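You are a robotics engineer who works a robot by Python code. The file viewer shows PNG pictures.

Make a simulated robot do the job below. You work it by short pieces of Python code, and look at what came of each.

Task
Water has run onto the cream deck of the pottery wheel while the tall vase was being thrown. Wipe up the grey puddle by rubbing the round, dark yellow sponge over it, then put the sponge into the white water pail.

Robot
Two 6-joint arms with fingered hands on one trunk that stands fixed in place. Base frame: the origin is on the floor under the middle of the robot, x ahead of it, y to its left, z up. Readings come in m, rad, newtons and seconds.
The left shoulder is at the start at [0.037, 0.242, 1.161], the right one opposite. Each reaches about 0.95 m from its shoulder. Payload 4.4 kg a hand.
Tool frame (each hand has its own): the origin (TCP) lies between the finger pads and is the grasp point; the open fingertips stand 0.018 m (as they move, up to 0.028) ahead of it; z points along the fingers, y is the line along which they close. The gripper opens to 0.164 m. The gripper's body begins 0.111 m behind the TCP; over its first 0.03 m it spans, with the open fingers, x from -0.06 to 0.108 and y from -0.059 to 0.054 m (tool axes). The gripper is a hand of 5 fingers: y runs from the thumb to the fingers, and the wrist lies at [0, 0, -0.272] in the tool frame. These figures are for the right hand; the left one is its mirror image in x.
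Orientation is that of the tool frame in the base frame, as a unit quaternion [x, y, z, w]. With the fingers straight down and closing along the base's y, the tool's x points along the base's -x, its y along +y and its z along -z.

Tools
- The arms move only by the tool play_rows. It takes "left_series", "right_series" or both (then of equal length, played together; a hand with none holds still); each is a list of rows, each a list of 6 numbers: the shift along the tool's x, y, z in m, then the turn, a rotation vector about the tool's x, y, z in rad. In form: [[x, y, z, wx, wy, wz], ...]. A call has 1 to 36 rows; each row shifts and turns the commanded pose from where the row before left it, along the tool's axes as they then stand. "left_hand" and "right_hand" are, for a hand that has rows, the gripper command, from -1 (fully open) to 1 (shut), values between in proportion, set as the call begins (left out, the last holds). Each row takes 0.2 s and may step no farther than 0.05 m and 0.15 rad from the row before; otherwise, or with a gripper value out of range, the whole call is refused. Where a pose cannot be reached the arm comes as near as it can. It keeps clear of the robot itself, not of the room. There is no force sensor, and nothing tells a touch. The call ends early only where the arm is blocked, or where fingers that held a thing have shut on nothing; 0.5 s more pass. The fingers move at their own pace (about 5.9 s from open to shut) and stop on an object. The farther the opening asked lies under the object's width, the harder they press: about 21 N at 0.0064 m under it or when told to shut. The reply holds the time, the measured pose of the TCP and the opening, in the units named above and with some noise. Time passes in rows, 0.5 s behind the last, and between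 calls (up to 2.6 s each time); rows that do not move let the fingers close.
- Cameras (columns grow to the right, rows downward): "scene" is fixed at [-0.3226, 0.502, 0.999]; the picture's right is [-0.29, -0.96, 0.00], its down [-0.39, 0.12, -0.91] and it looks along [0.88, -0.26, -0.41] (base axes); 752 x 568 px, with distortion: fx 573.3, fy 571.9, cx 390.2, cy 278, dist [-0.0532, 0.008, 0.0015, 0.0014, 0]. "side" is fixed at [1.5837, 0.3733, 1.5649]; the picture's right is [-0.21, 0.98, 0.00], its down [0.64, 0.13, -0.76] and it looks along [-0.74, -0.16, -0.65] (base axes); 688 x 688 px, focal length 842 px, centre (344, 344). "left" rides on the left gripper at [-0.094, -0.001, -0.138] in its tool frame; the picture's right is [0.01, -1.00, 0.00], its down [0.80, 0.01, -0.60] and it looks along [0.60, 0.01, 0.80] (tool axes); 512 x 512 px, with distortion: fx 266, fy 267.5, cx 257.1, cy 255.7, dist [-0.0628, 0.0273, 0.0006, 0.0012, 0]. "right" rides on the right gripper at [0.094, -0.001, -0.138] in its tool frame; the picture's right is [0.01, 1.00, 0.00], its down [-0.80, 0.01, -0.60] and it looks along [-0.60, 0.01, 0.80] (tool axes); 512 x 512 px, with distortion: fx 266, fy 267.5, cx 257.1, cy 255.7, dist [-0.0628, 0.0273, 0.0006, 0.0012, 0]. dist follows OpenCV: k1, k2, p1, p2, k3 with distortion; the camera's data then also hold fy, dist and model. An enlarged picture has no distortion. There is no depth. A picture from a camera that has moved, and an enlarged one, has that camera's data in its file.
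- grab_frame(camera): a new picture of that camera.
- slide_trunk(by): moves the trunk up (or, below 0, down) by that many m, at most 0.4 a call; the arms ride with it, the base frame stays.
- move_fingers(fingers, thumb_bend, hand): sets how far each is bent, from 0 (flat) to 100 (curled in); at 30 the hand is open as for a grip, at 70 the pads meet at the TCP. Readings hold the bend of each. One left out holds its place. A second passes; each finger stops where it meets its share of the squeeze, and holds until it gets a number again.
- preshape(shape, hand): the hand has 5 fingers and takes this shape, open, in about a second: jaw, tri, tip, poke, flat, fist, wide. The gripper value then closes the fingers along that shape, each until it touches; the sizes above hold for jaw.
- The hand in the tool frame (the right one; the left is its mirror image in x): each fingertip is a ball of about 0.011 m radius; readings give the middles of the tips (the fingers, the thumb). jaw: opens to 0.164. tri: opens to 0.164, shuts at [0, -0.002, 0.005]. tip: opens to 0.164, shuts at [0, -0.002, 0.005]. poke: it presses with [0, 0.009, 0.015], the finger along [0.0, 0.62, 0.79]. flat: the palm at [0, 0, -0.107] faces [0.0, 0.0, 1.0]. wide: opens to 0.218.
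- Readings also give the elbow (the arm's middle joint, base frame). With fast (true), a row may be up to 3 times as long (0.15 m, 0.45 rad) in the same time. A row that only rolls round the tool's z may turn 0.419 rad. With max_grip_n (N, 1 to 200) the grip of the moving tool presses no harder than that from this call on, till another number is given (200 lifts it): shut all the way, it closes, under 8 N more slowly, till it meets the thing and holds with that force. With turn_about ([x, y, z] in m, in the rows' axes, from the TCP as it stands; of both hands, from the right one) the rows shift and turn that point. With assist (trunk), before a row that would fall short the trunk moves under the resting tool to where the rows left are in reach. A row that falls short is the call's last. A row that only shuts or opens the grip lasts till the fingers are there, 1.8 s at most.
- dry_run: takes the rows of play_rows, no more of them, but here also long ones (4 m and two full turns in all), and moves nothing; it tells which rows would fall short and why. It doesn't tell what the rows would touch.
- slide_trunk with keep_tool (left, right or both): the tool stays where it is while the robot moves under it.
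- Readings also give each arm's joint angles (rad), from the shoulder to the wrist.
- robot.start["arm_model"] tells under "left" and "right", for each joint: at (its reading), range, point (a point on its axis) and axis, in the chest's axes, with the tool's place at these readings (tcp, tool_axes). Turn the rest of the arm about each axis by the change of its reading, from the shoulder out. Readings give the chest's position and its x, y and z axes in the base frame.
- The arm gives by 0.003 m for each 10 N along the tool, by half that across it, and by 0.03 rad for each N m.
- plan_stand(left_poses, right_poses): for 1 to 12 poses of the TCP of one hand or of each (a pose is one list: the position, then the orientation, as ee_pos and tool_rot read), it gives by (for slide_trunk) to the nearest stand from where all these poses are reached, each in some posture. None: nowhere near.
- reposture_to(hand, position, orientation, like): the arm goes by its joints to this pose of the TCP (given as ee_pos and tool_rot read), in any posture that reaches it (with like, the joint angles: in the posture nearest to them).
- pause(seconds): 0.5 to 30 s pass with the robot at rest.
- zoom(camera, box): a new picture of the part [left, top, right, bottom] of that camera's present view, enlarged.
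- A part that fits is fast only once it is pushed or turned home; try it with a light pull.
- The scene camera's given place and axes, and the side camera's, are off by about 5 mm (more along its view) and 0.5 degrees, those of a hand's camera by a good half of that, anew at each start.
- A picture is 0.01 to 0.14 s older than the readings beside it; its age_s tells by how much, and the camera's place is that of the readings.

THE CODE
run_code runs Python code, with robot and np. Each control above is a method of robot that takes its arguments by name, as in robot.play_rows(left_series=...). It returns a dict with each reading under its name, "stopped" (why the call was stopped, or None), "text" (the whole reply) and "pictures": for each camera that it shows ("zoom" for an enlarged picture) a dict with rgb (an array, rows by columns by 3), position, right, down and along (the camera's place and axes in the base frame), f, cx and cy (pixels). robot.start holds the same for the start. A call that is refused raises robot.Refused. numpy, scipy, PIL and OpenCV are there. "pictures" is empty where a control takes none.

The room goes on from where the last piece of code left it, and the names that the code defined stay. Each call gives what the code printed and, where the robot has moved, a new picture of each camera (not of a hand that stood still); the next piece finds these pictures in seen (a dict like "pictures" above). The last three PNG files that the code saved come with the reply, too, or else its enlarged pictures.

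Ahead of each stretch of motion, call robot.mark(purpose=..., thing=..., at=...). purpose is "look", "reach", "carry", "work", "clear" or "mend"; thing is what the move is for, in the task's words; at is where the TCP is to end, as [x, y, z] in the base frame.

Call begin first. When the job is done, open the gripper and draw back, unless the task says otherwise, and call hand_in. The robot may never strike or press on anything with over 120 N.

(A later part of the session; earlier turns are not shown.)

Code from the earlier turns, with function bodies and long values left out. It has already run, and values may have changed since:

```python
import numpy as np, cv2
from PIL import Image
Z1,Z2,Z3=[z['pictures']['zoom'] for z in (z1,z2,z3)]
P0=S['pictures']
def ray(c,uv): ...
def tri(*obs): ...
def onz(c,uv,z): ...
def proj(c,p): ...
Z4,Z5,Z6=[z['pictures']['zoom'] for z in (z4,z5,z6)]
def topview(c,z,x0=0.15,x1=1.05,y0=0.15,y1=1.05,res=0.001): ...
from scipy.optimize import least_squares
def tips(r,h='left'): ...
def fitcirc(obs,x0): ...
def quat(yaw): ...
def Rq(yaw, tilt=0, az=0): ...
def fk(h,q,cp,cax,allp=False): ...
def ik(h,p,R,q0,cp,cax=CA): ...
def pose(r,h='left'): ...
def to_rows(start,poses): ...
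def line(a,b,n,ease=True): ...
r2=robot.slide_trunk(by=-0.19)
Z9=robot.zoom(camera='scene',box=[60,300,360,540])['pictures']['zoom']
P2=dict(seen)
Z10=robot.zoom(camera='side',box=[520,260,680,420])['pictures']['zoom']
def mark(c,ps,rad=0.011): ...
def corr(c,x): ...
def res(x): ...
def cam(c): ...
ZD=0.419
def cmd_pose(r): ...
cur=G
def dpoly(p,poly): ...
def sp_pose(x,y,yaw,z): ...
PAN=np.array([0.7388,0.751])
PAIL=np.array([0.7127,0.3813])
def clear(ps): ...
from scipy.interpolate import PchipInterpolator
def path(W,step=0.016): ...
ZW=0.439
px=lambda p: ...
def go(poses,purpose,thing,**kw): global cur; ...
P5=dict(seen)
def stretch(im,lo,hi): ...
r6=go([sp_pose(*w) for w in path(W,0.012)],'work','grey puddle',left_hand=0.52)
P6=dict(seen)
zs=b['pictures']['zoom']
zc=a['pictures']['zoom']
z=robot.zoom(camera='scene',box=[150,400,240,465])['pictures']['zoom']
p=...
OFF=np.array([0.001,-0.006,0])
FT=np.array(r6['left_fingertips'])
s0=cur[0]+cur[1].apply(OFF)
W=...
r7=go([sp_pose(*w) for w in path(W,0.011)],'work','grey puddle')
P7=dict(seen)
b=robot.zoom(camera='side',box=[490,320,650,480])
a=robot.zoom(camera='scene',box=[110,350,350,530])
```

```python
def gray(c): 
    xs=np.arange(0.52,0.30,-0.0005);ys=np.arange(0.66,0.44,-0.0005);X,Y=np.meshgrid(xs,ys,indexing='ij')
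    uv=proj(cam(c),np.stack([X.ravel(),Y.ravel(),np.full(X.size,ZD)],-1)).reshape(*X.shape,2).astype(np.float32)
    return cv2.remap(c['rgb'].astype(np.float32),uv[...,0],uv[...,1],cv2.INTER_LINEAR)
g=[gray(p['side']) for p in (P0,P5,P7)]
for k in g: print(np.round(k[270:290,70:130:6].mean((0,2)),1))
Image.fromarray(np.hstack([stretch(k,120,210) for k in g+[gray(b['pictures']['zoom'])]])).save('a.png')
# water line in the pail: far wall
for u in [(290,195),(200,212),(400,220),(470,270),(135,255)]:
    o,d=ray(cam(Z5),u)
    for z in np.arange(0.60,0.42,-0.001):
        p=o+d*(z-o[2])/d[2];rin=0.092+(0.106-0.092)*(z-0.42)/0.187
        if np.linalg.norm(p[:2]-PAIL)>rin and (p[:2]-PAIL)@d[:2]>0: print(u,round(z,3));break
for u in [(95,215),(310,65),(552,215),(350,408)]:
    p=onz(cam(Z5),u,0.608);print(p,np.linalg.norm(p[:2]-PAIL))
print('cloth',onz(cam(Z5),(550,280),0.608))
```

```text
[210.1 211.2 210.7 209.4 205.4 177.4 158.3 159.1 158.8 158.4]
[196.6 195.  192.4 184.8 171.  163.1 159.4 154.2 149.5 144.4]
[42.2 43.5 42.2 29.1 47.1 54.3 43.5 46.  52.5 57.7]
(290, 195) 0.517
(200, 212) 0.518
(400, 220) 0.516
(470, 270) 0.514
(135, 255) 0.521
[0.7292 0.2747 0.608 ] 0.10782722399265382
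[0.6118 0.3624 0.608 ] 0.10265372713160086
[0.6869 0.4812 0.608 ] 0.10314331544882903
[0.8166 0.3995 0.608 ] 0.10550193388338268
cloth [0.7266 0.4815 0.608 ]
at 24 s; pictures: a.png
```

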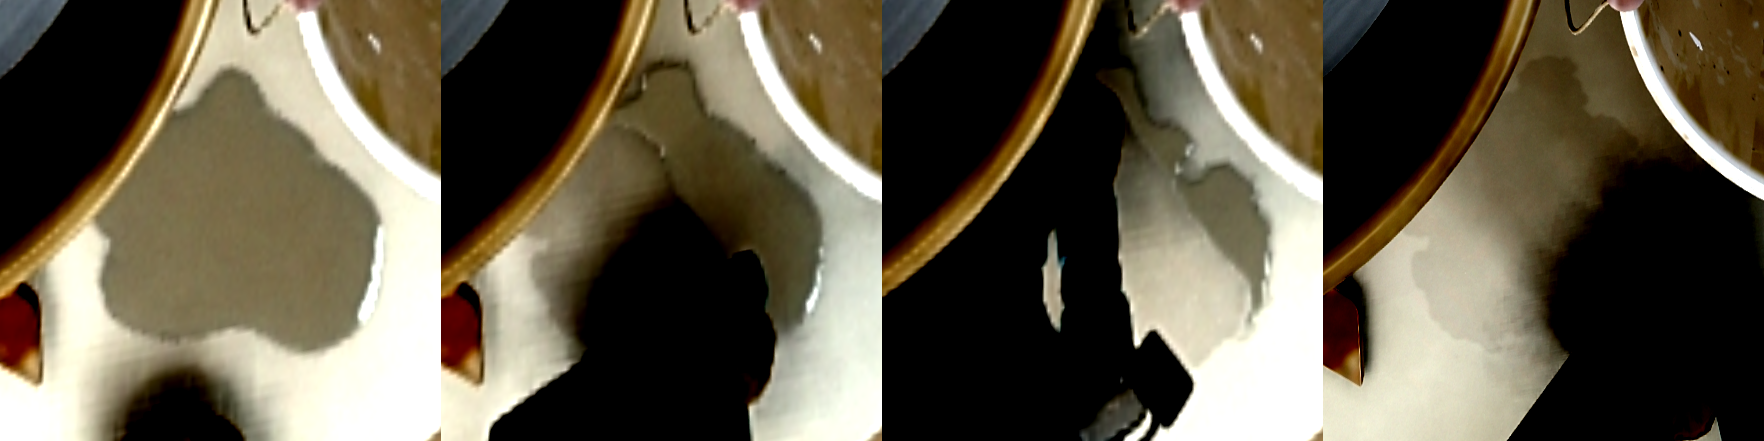

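```python
P7=dict(seen)
def totool(r,p): return pose(r)[1].inv().apply(p-pose(r)[0])
p,e=tri((cam(Z10),(327,379)),(cam(P2['left']),(37,212)));print('finger knuckle @0.103',totool(r2,p),e)
def ontx(r,c,u,x):
    o,d=ray(cam(c),u);o=totool(r,o);d=pose(r)[1].inv().apply(d);return o+d*(x-o[0])/d[0]
print(ontx(r2,Z10,(327,379),-0.055),ontx(r2,Z9,(189,253),0.055))
print('thumb',ontx(r2,Z9,(466,312),0.017),ontx(r2,P2['left'],(443,293),-0.017),ontx(r7,P7['left'],(414,285),-0.017))
print('finger @0.04',ontx(r7,b['pictures']['zoom'],(223,341),-0.055),ontx(r7,P7['left'],(87,202),-0.055))
CP2=np.array(r7['chest position']);CA2=r7['chest axes']
q=r7['left_joint angles']
for p,t in [((0.39,0.47,0.53),4),((0.46,0.445,0.62),14),((0.46,0.445,0.62),20),((0.55,0.42,0.665),20),((0.55,0.42,0.665),25),((0.64,0.395,0.665),18),((0.705,0.38,0.645),12),((0.705,0.38,0.645),8),((0.71,0.38,0.57),0),((0.71,0.38,0.57),5)]:
    q,e=ik('left',np.array(p),Rq(-40,t,10),q,CP2,CA2);print(p,t,q,round(e,4))
```

```text
finger knuckle @0.103 [-0.0545  0.0753 -0.0621] [0.0005, 0.0005]
[-0.055   0.0761 -0.0634] [ 0.055   0.0766 -0.0623]
thumb [ 0.017  -0.0777 -0.0633] [-0.017  -0.0748 -0.0634] [-0.017  -0.0669 -0.0555]
finger @0.04 [-0.055   0.0612 -0.0529] [-0.055   0.0614 -0.0517]
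(0.39, 0.47, 0.53) 4 [-0.0411  1.1617  0.      2.0098  1.0752 -1.4737  1.2645] 0.0
(0.46, 0.445, 0.62) 14 [ 0.109   1.2905  0.      2.1085  1.1243 -1.4606  1.4239] 0.0
(0.46, 0.445, 0.62) 20 [-0.0066  1.3859  0.      2.1813  1.06   -1.2715  1.5155] 0.0
(0.55, 0.42, 0.665) 20 [ 0.4245  1.0257  0.      1.9966  0.9331 -1.7145  1.3335] 0.0
(0.55, 0.42, 0.665) 25 [ 0.3513  1.0648  0.      2.0653  0.8968 -1.6055  1.3784] 0.0
(0.64, 0.395, 0.665) 18 [ 0.7141  0.7373  0.      1.6792  0.6701 -1.8596  1.1221] 0.0
(0.705, 0.38, 0.645) 12 [ 0.9428  0.5945  0.      1.2688  0.5101 -1.8334  0.9604] 0.0
(0.705, 0.38, 0.645) 8 [ 1.0014  0.5866  0.      1.1648  0.5047 -1.8656  0.9292] 0.0
(0.71, 0.38, 0.57) 0 [ 1.1042  0.5174  0.      0.7599  0.4296 -1.7223  0.8109] 0.0
(0.71, 0.38, 0.57) 5 [ 1.0023  0.5246  0.      0.9551  0.4454 -1.7175  0.8613] 0.0
at 24 s; pictures: none, as the robot has not moved
```

```python
def arc(start,W,n):
    # W rows: x,y,z,yaw,tilt,az
    W=np.array([start]+W,float);d=np.r_[0,np.cumsum(np.linalg.norm(np.diff(W[:,:3],axis=0),axis=1))]
    f=PchipInterpolator(d,W);s=np.linspace(0,1,n+1)[1:];s=0.35*s+0.65*(3*s*s-2*s**3)
    return [(w[:3],Rq(*w[3:])) for w in f(s*d[-1])]
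AB=(0.708,0.381,0.652,-72,9,10)
pp=arc(list(cur[0])+[-36,1,54],[(0.368,0.476,0.485,-37,2,45),(0.40,0.465,0.56,-42,8,25),(0.46,0.445,0.63,-50,16,12),(0.545,0.42,0.672,-58,21,10),(0.64,0.395,0.672,-67,17,10),AB],20)
for p,R in pp[8:]:
    t=p+R.apply(np.r_[FT,[[0.03,0,0.012],[-0.03,0,0.012]]]);print(p,round(np.min(np.hypot(np.linalg.norm(t[:,:2]-PAIL,axis=1)-0.11,t[:,2]-0.608))-0.012,3))
r8=go(pp,'carry','sponge to the white water pail')
a=robot.zoom(camera='scene',box=[140,380,330,500]);b=robot.zoom(camera='side',box=[490,340,630,480]);c=robot.grab_frame(camera='left')
```

```text
[0.4528 0.4473 0.6243] 0.096
[0.4776 0.4395 0.643 ] 0.078
[0.5057 0.4312 0.6606] 0.068
[0.535  0.4228 0.6711] 0.062
[0.5639 0.4147 0.672 ] 0.048
[0.5927 0.4069 0.672 ] 0.044
[0.6199 0.3998 0.672 ] 0.038
[0.6444 0.394  0.6719] 0.039
[0.6656 0.3893 0.6682] 0.044
[0.6836 0.3856 0.6622] 0.051
[0.6978 0.3829 0.6563] 0.058
[0.708 0.381 0.652] 0.06
max step 0.034242579737711026 0.06928731006360493
None t 28.9 pos [0.7098, 0.3804, 0.652] cmd [0.708 0.381 0.652] rot err [ 0.0101 -0.0011 -0.0007] open 0.0377 [[-0.0435, 0.0296, 0.0066], [-0.014, 0.0282, 0.0073], [0.0142, 0.0292, 0.0071], [0.043, 0.0292, 0.0074], [0.0002, -0.0382, 0.0044]] [1.004, 0.602, 0.0, 1.213, 0.524, -1.895, 0.393]
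at 29 s; pictures: scene, left, side, 101_zoom.png, 102_zoom.png
```

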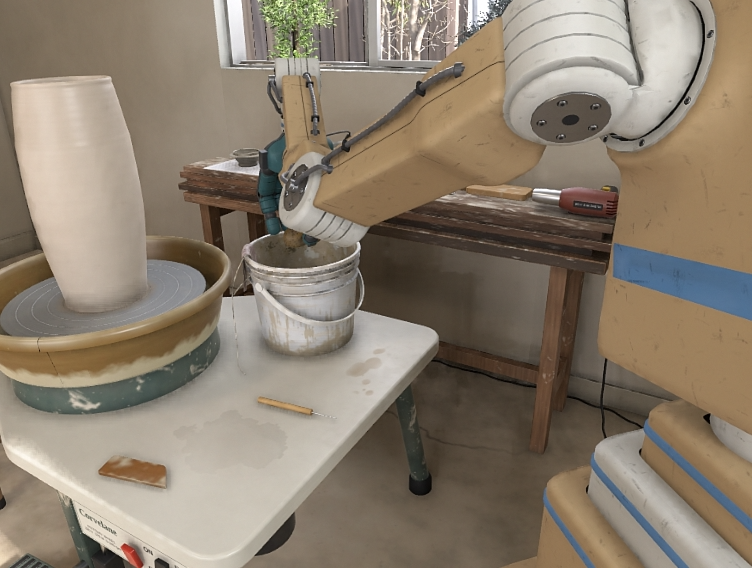

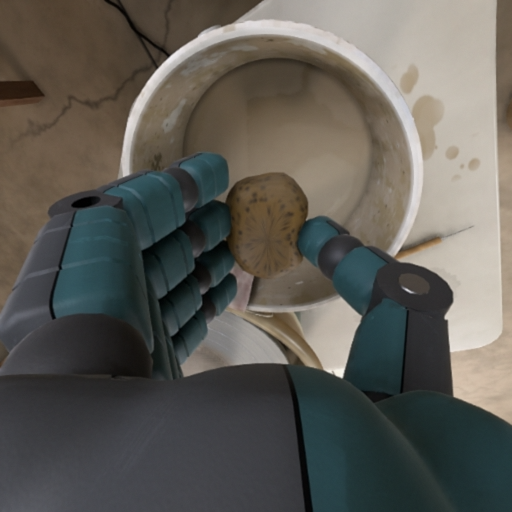

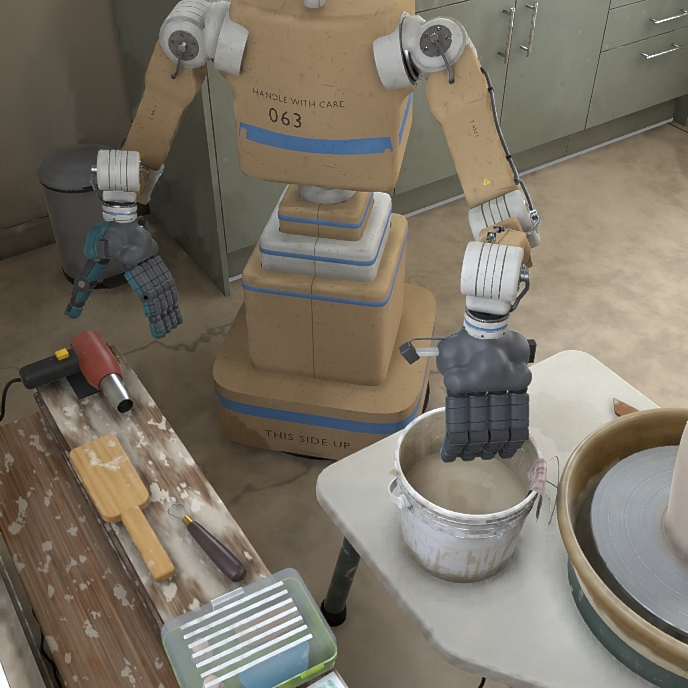

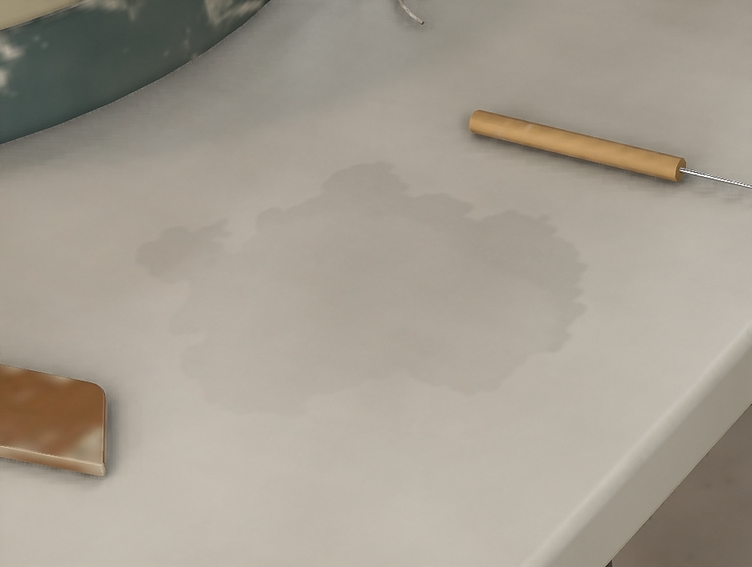

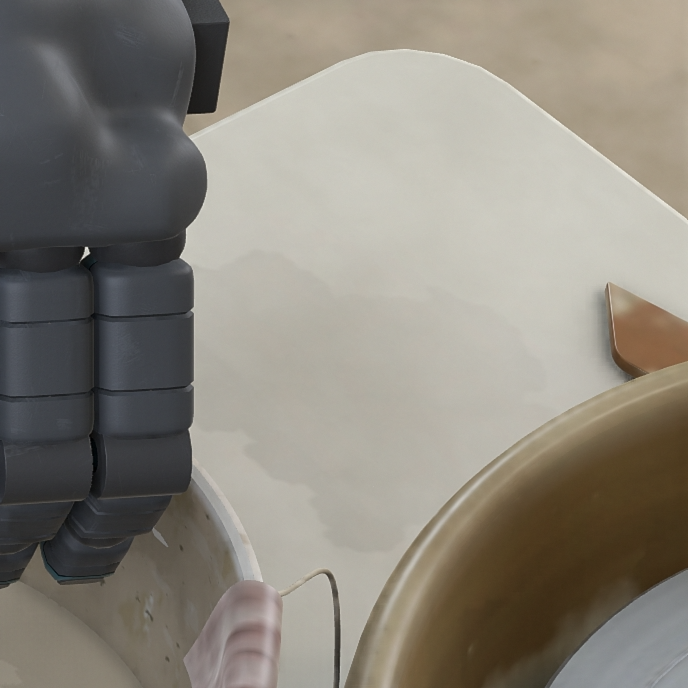

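```python
P8=dict(seen)
zn=a['pictures']['zoom']
def val(c,x,y,r=0.003):
    g=np.array([[x+i,y+j,ZD] for i in np.linspace(-r,r,7) for j in np.linspace(-r,r,7)]);uv=np.round(proj(cam(c),g)).astype(int)
    return c['rgb'][uv[:,1],uv[:,0]].mean()
for n,k in (('t0',Z1),('t19',zc),('t29',zn)):
    print(n,[round(val(k,*i)/val(k,*o),3) for i,o in [((0.364,0.585),(0.345,0.59)),((0.385,0.604),(0.385,0.624)),((0.353,0.505),(0.333,0.505))]])
rim=np.array([onz(cam(P8['left']),u,0.608)[:2] for u in [(131,170),(140,118),(178,66),(225,42),(270,35),(320,44),(370,76),(403,125),(413,175),(405,222),(395,245),(320,302),(280,307)]])
f=least_squares(lambda x:np.linalg.norm(rim-x[:2],axis=1)-x[2],[0.71,0.38,0.1]);print(f.x,f.fun)
Image.fromarray(topview(cam(P8['left']),0.608,0.55,0.87,0.22,0.54,0.0005)).save('a.png')
```

```text
t0 [np.float64(1.071), np.float64(0.735), np.float64(0.75)]
t19 [np.float64(0.931), np.float64(0.965), np.float64(0.925)]
t29 [np.float64(0.962), np.float64(0.987), np.float64(0.957)]
[0.7124 0.383  0.1065] [-0.0001  0.0002  0.0003 -0.0003 -0.      0.0003  0.0001 -0.0002 -0.0004
 -0.0003  0.0006  0.0009 -0.0008]
at 29 s; pictures: a.png
```

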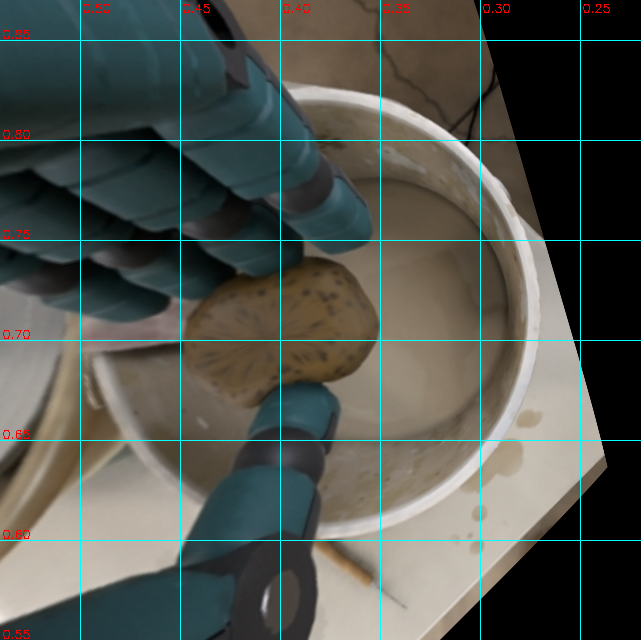

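```python
IN=(0.709,0.381,0.556,-72,3,15)
r9=go(arc(list(AB),[IN],7),'carry','sponge into the white water pail')
if r9 is not None and r9['stopped'] is None and np.linalg.norm(pose(r9)[0]-IN[:3])<0.006:
    robot.mark(purpose='clear',thing='sponge in the white water pail',at=list(IN[:3]))
    r10=robot.play_rows(left_series=[[0]*6],left_hand=-0.03);print(r10['text'])
b=robot.zoom(camera='side',box=[370,380,580,590])
```

```text
max step 0.0180814473737808 0.01979695328731416
None t 30.8 pos [0.7107, 0.3812, 0.553] cmd [0.709 0.381 0.556] rot err [ 0.006  -0.0032  0.0003] open 0.0377 [[-0.0435, 0.0296, 0.0066], [-0.014, 0.0282, 0.0073], [0.0142, 0.0292, 0.0071], [0.043, 0.0292, 0.0074], [0.0002, -0.0382, 0.0044]] [1.016, 0.518, 0.0, 0.913, 0.44, -1.721, 0.291]
t: 31.8
left_ee_pos: [0.7107, 0.3814, 0.5534]
left_tool_rot: [0.588, 0.809, 0.018, 0.017]
left_opening: 0.084
left_shape: jaw
left_bend: [50.0, 50.0]
left_fingertips: [[-0.0433, 0.0531, 0.0061], [-0.0143, 0.0528, 0.0059], [0.0145, 0.0533, 0.006], [0.0432, 0.0526, 0.0063], [0.0004, -0.0556, 0.0029]]
left_joint angles: [1.014, 0.518, 0.0, 0.915, 0.44, -1.721, 0.291]
left_elbow: [0.3689, 0.3577, 0.7938]
right_ee_pos: [0.4548, -0.298, 0.5641]
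right_tool_rot: [-0.001, 0.982, 0.0, 0.191]
right_opening: 0.1639
right_shape: jaw
right_bend: [30.0, 30.0]
right_fingertips: [[0.0434, 0.0934, 0.0066], [0.0136, 0.0933, 0.0067], [-0.0149, 0.0935, 0.007], [-0.0435, 0.0928, 0.0069], [0.0, -0.0959, 0.0041]]
right_joint angles: [0.127, 0.482, 0.0, 2.354, 0.428, -1.829, -1.199]
right_elbow: [0.0879, -0.4054, 0.6532]
left joints allow a turn about the tool's z of: [3.142, -2.618]
trunk travel left (down, up): [-0.223, 0.519]
chest position: [0.0545, -0.0005, 0.9701]
chest axes: [[0.9811, 0.0, -0.1934], [0.0, 1.0, -0.0002], [0.1934, 0.0002, 0.9811]]
at 32 s; pictures: scene, left, side, 108_zoom.png
```

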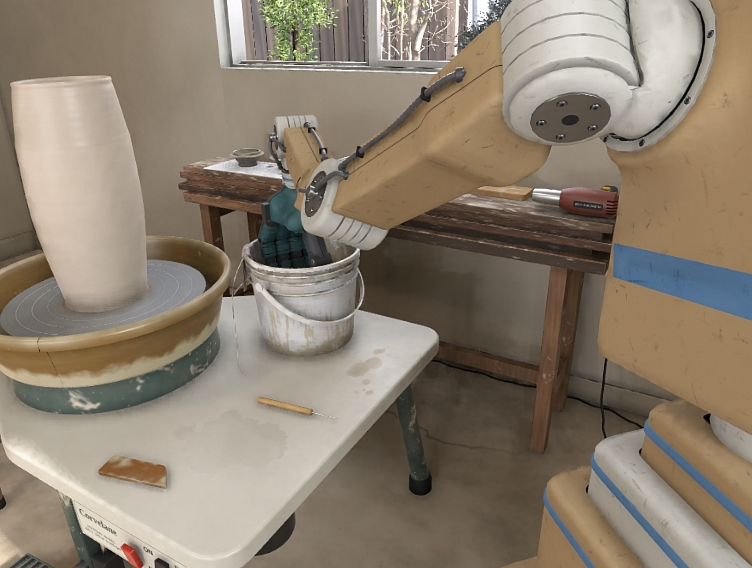

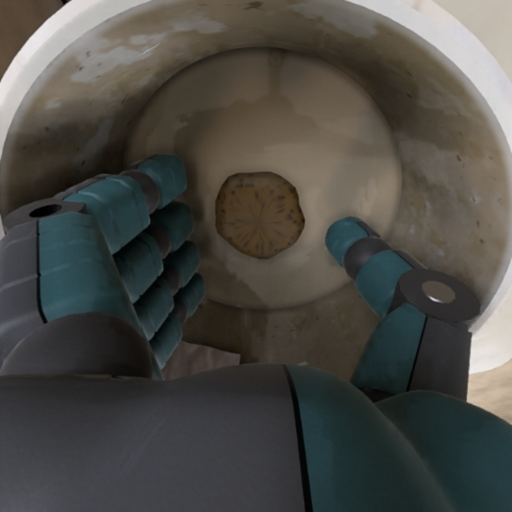

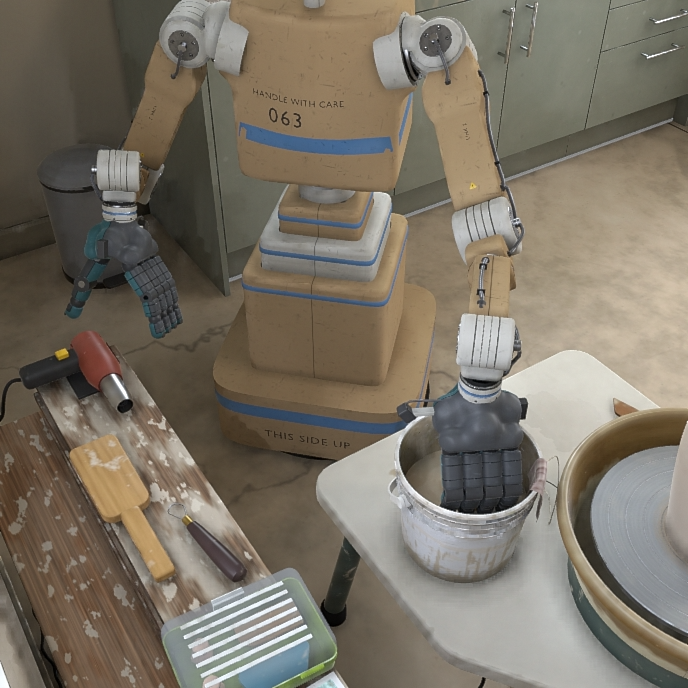

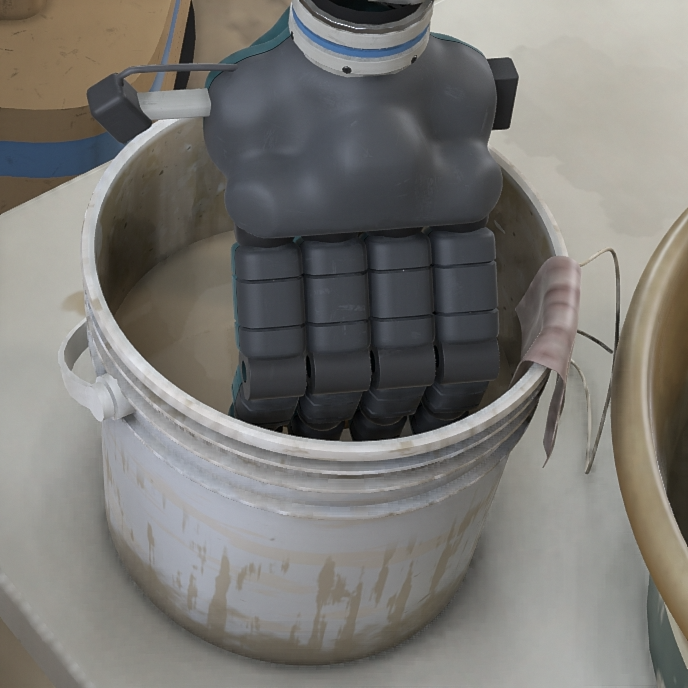

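```python
UP=(0.706,0.381,0.665,-72,11,10);END=(0.55,0.40,0.73,-68,28,10)
r11=go(arc(list(IN),[UP],6),'clear','white water pail')
if r11 is not None and r11['stopped'] is None:
    r12=go(arc(list(UP),[(0.66,0.385,0.71,-71,20,10),END],9),'clear','white water pail',left_hand=-1)
a=robot.zoom(camera='scene',box=[80,360,360,560]);b=robot.zoom(camera='side',box=[370,390,580,600])
```

```text
max step 0.02342368163748058 0.030102345554287917
None t 33.4 pos [0.7065, 0.381, 0.6617] cmd [0.706 0.381 0.665] rot err [ 0.0055 -0.0024 -0.0013] open 0.0843 [[-0.0425, 0.0533, 0.0063], [-0.0141, 0.0537, 0.0073], [0.0147, 0.053, 0.0062], [0.0432, 0.0532, 0.0072], [0.0, -0.0566, 0.0032]] [0.97, 0.618, 0.0, 1.299, 0.541, -1.901, 0.421]
max step 0.02470783272811121 0.052858756027844296
None t 35.5 pos [0.5527, 0.3992, 0.7299] cmd [0.55 0.4  0.73] rot err [ 0.0075 -0.0007  0.0023] open 0.1622 [[-0.0434, 0.0928, 0.006], [-0.014, 0.0929, 0.006], [0.0142, 0.0928, 0.0058], [0.0428, 0.093, 0.0061], [-0.0003, -0.096, 0.0026]] [0.445, 1.197, 0.0, 2.18, 1.019, -1.658, 1.035]
at 36 s; pictures: scene, left, side, 114_zoom.png, 115_zoom.png
```

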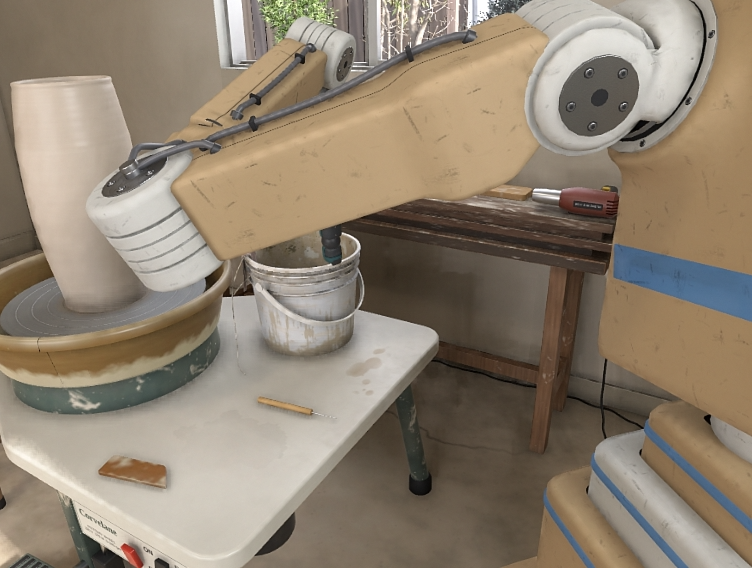

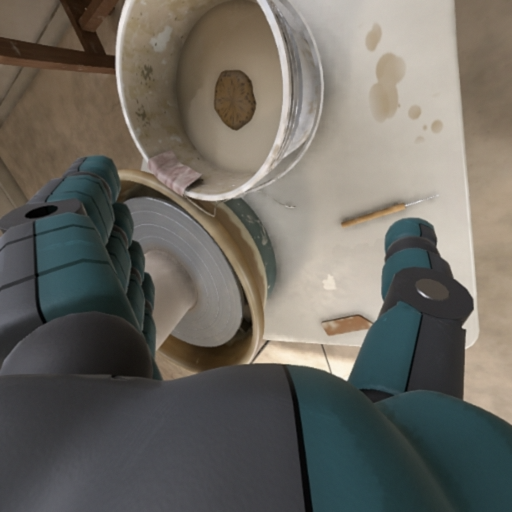

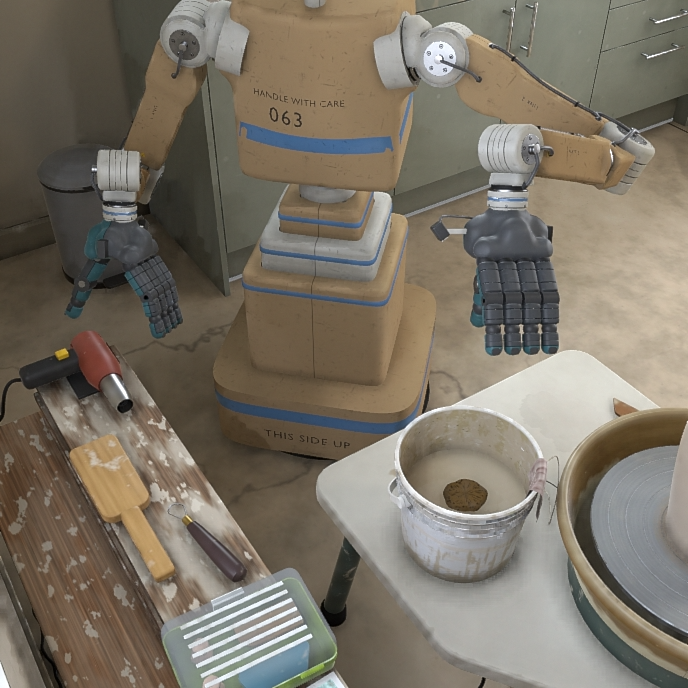

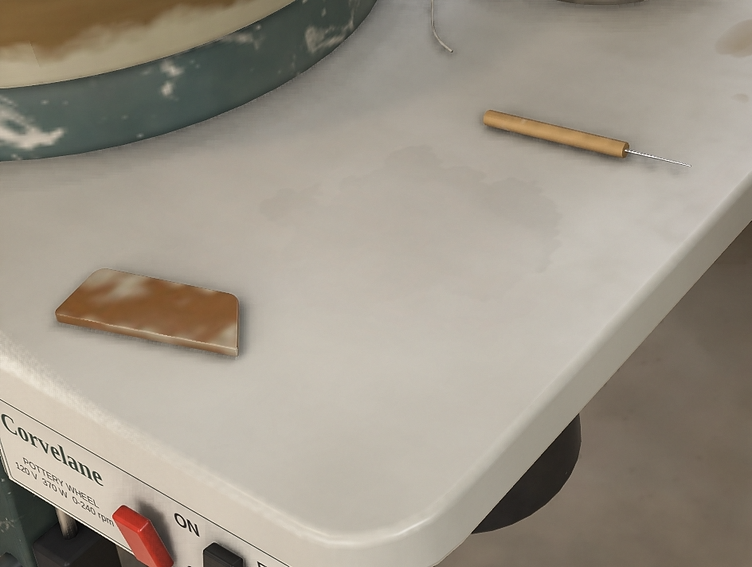

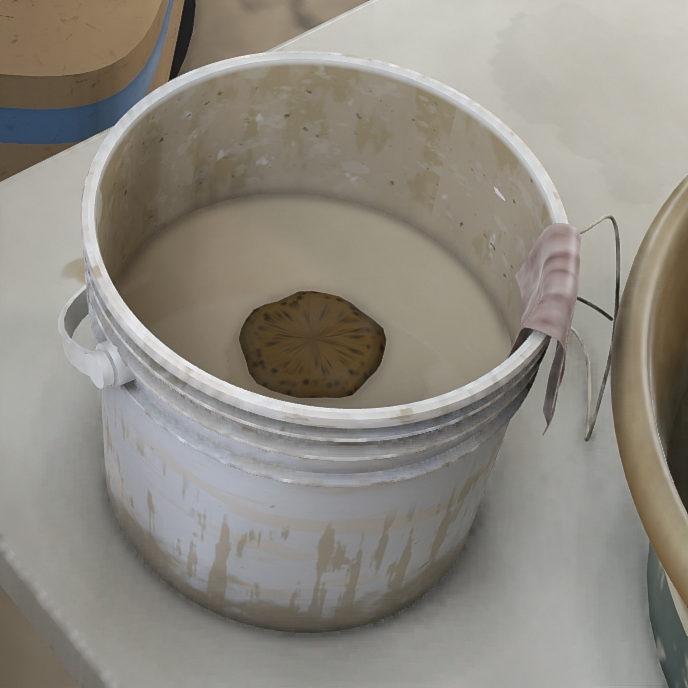

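```python
p=onz(cam(seen['left']),(329,282),ZD);print(p,proj(cam(seen['scene']),p))
c=robot.zoom(camera='left',box=[295,225,405,335]);a=robot.zoom(camera='scene',box=[165,395,295,480])
```

```text
[0.4607 0.6194 0.419 ] [[184.5542 429.8321]]
at 36 s; pictures: 117_zoom.png, 118_zoom.png
```

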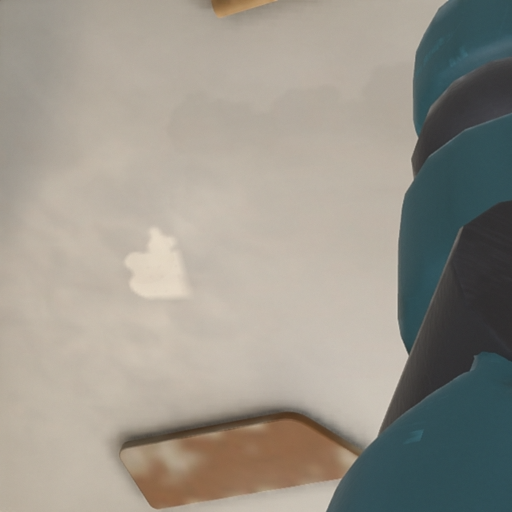

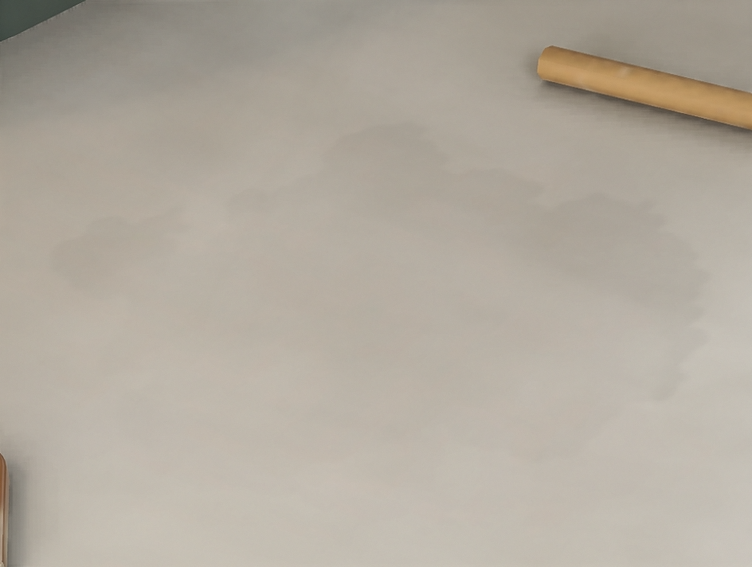

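Request:
hand_in()

```text
Handed in.
```

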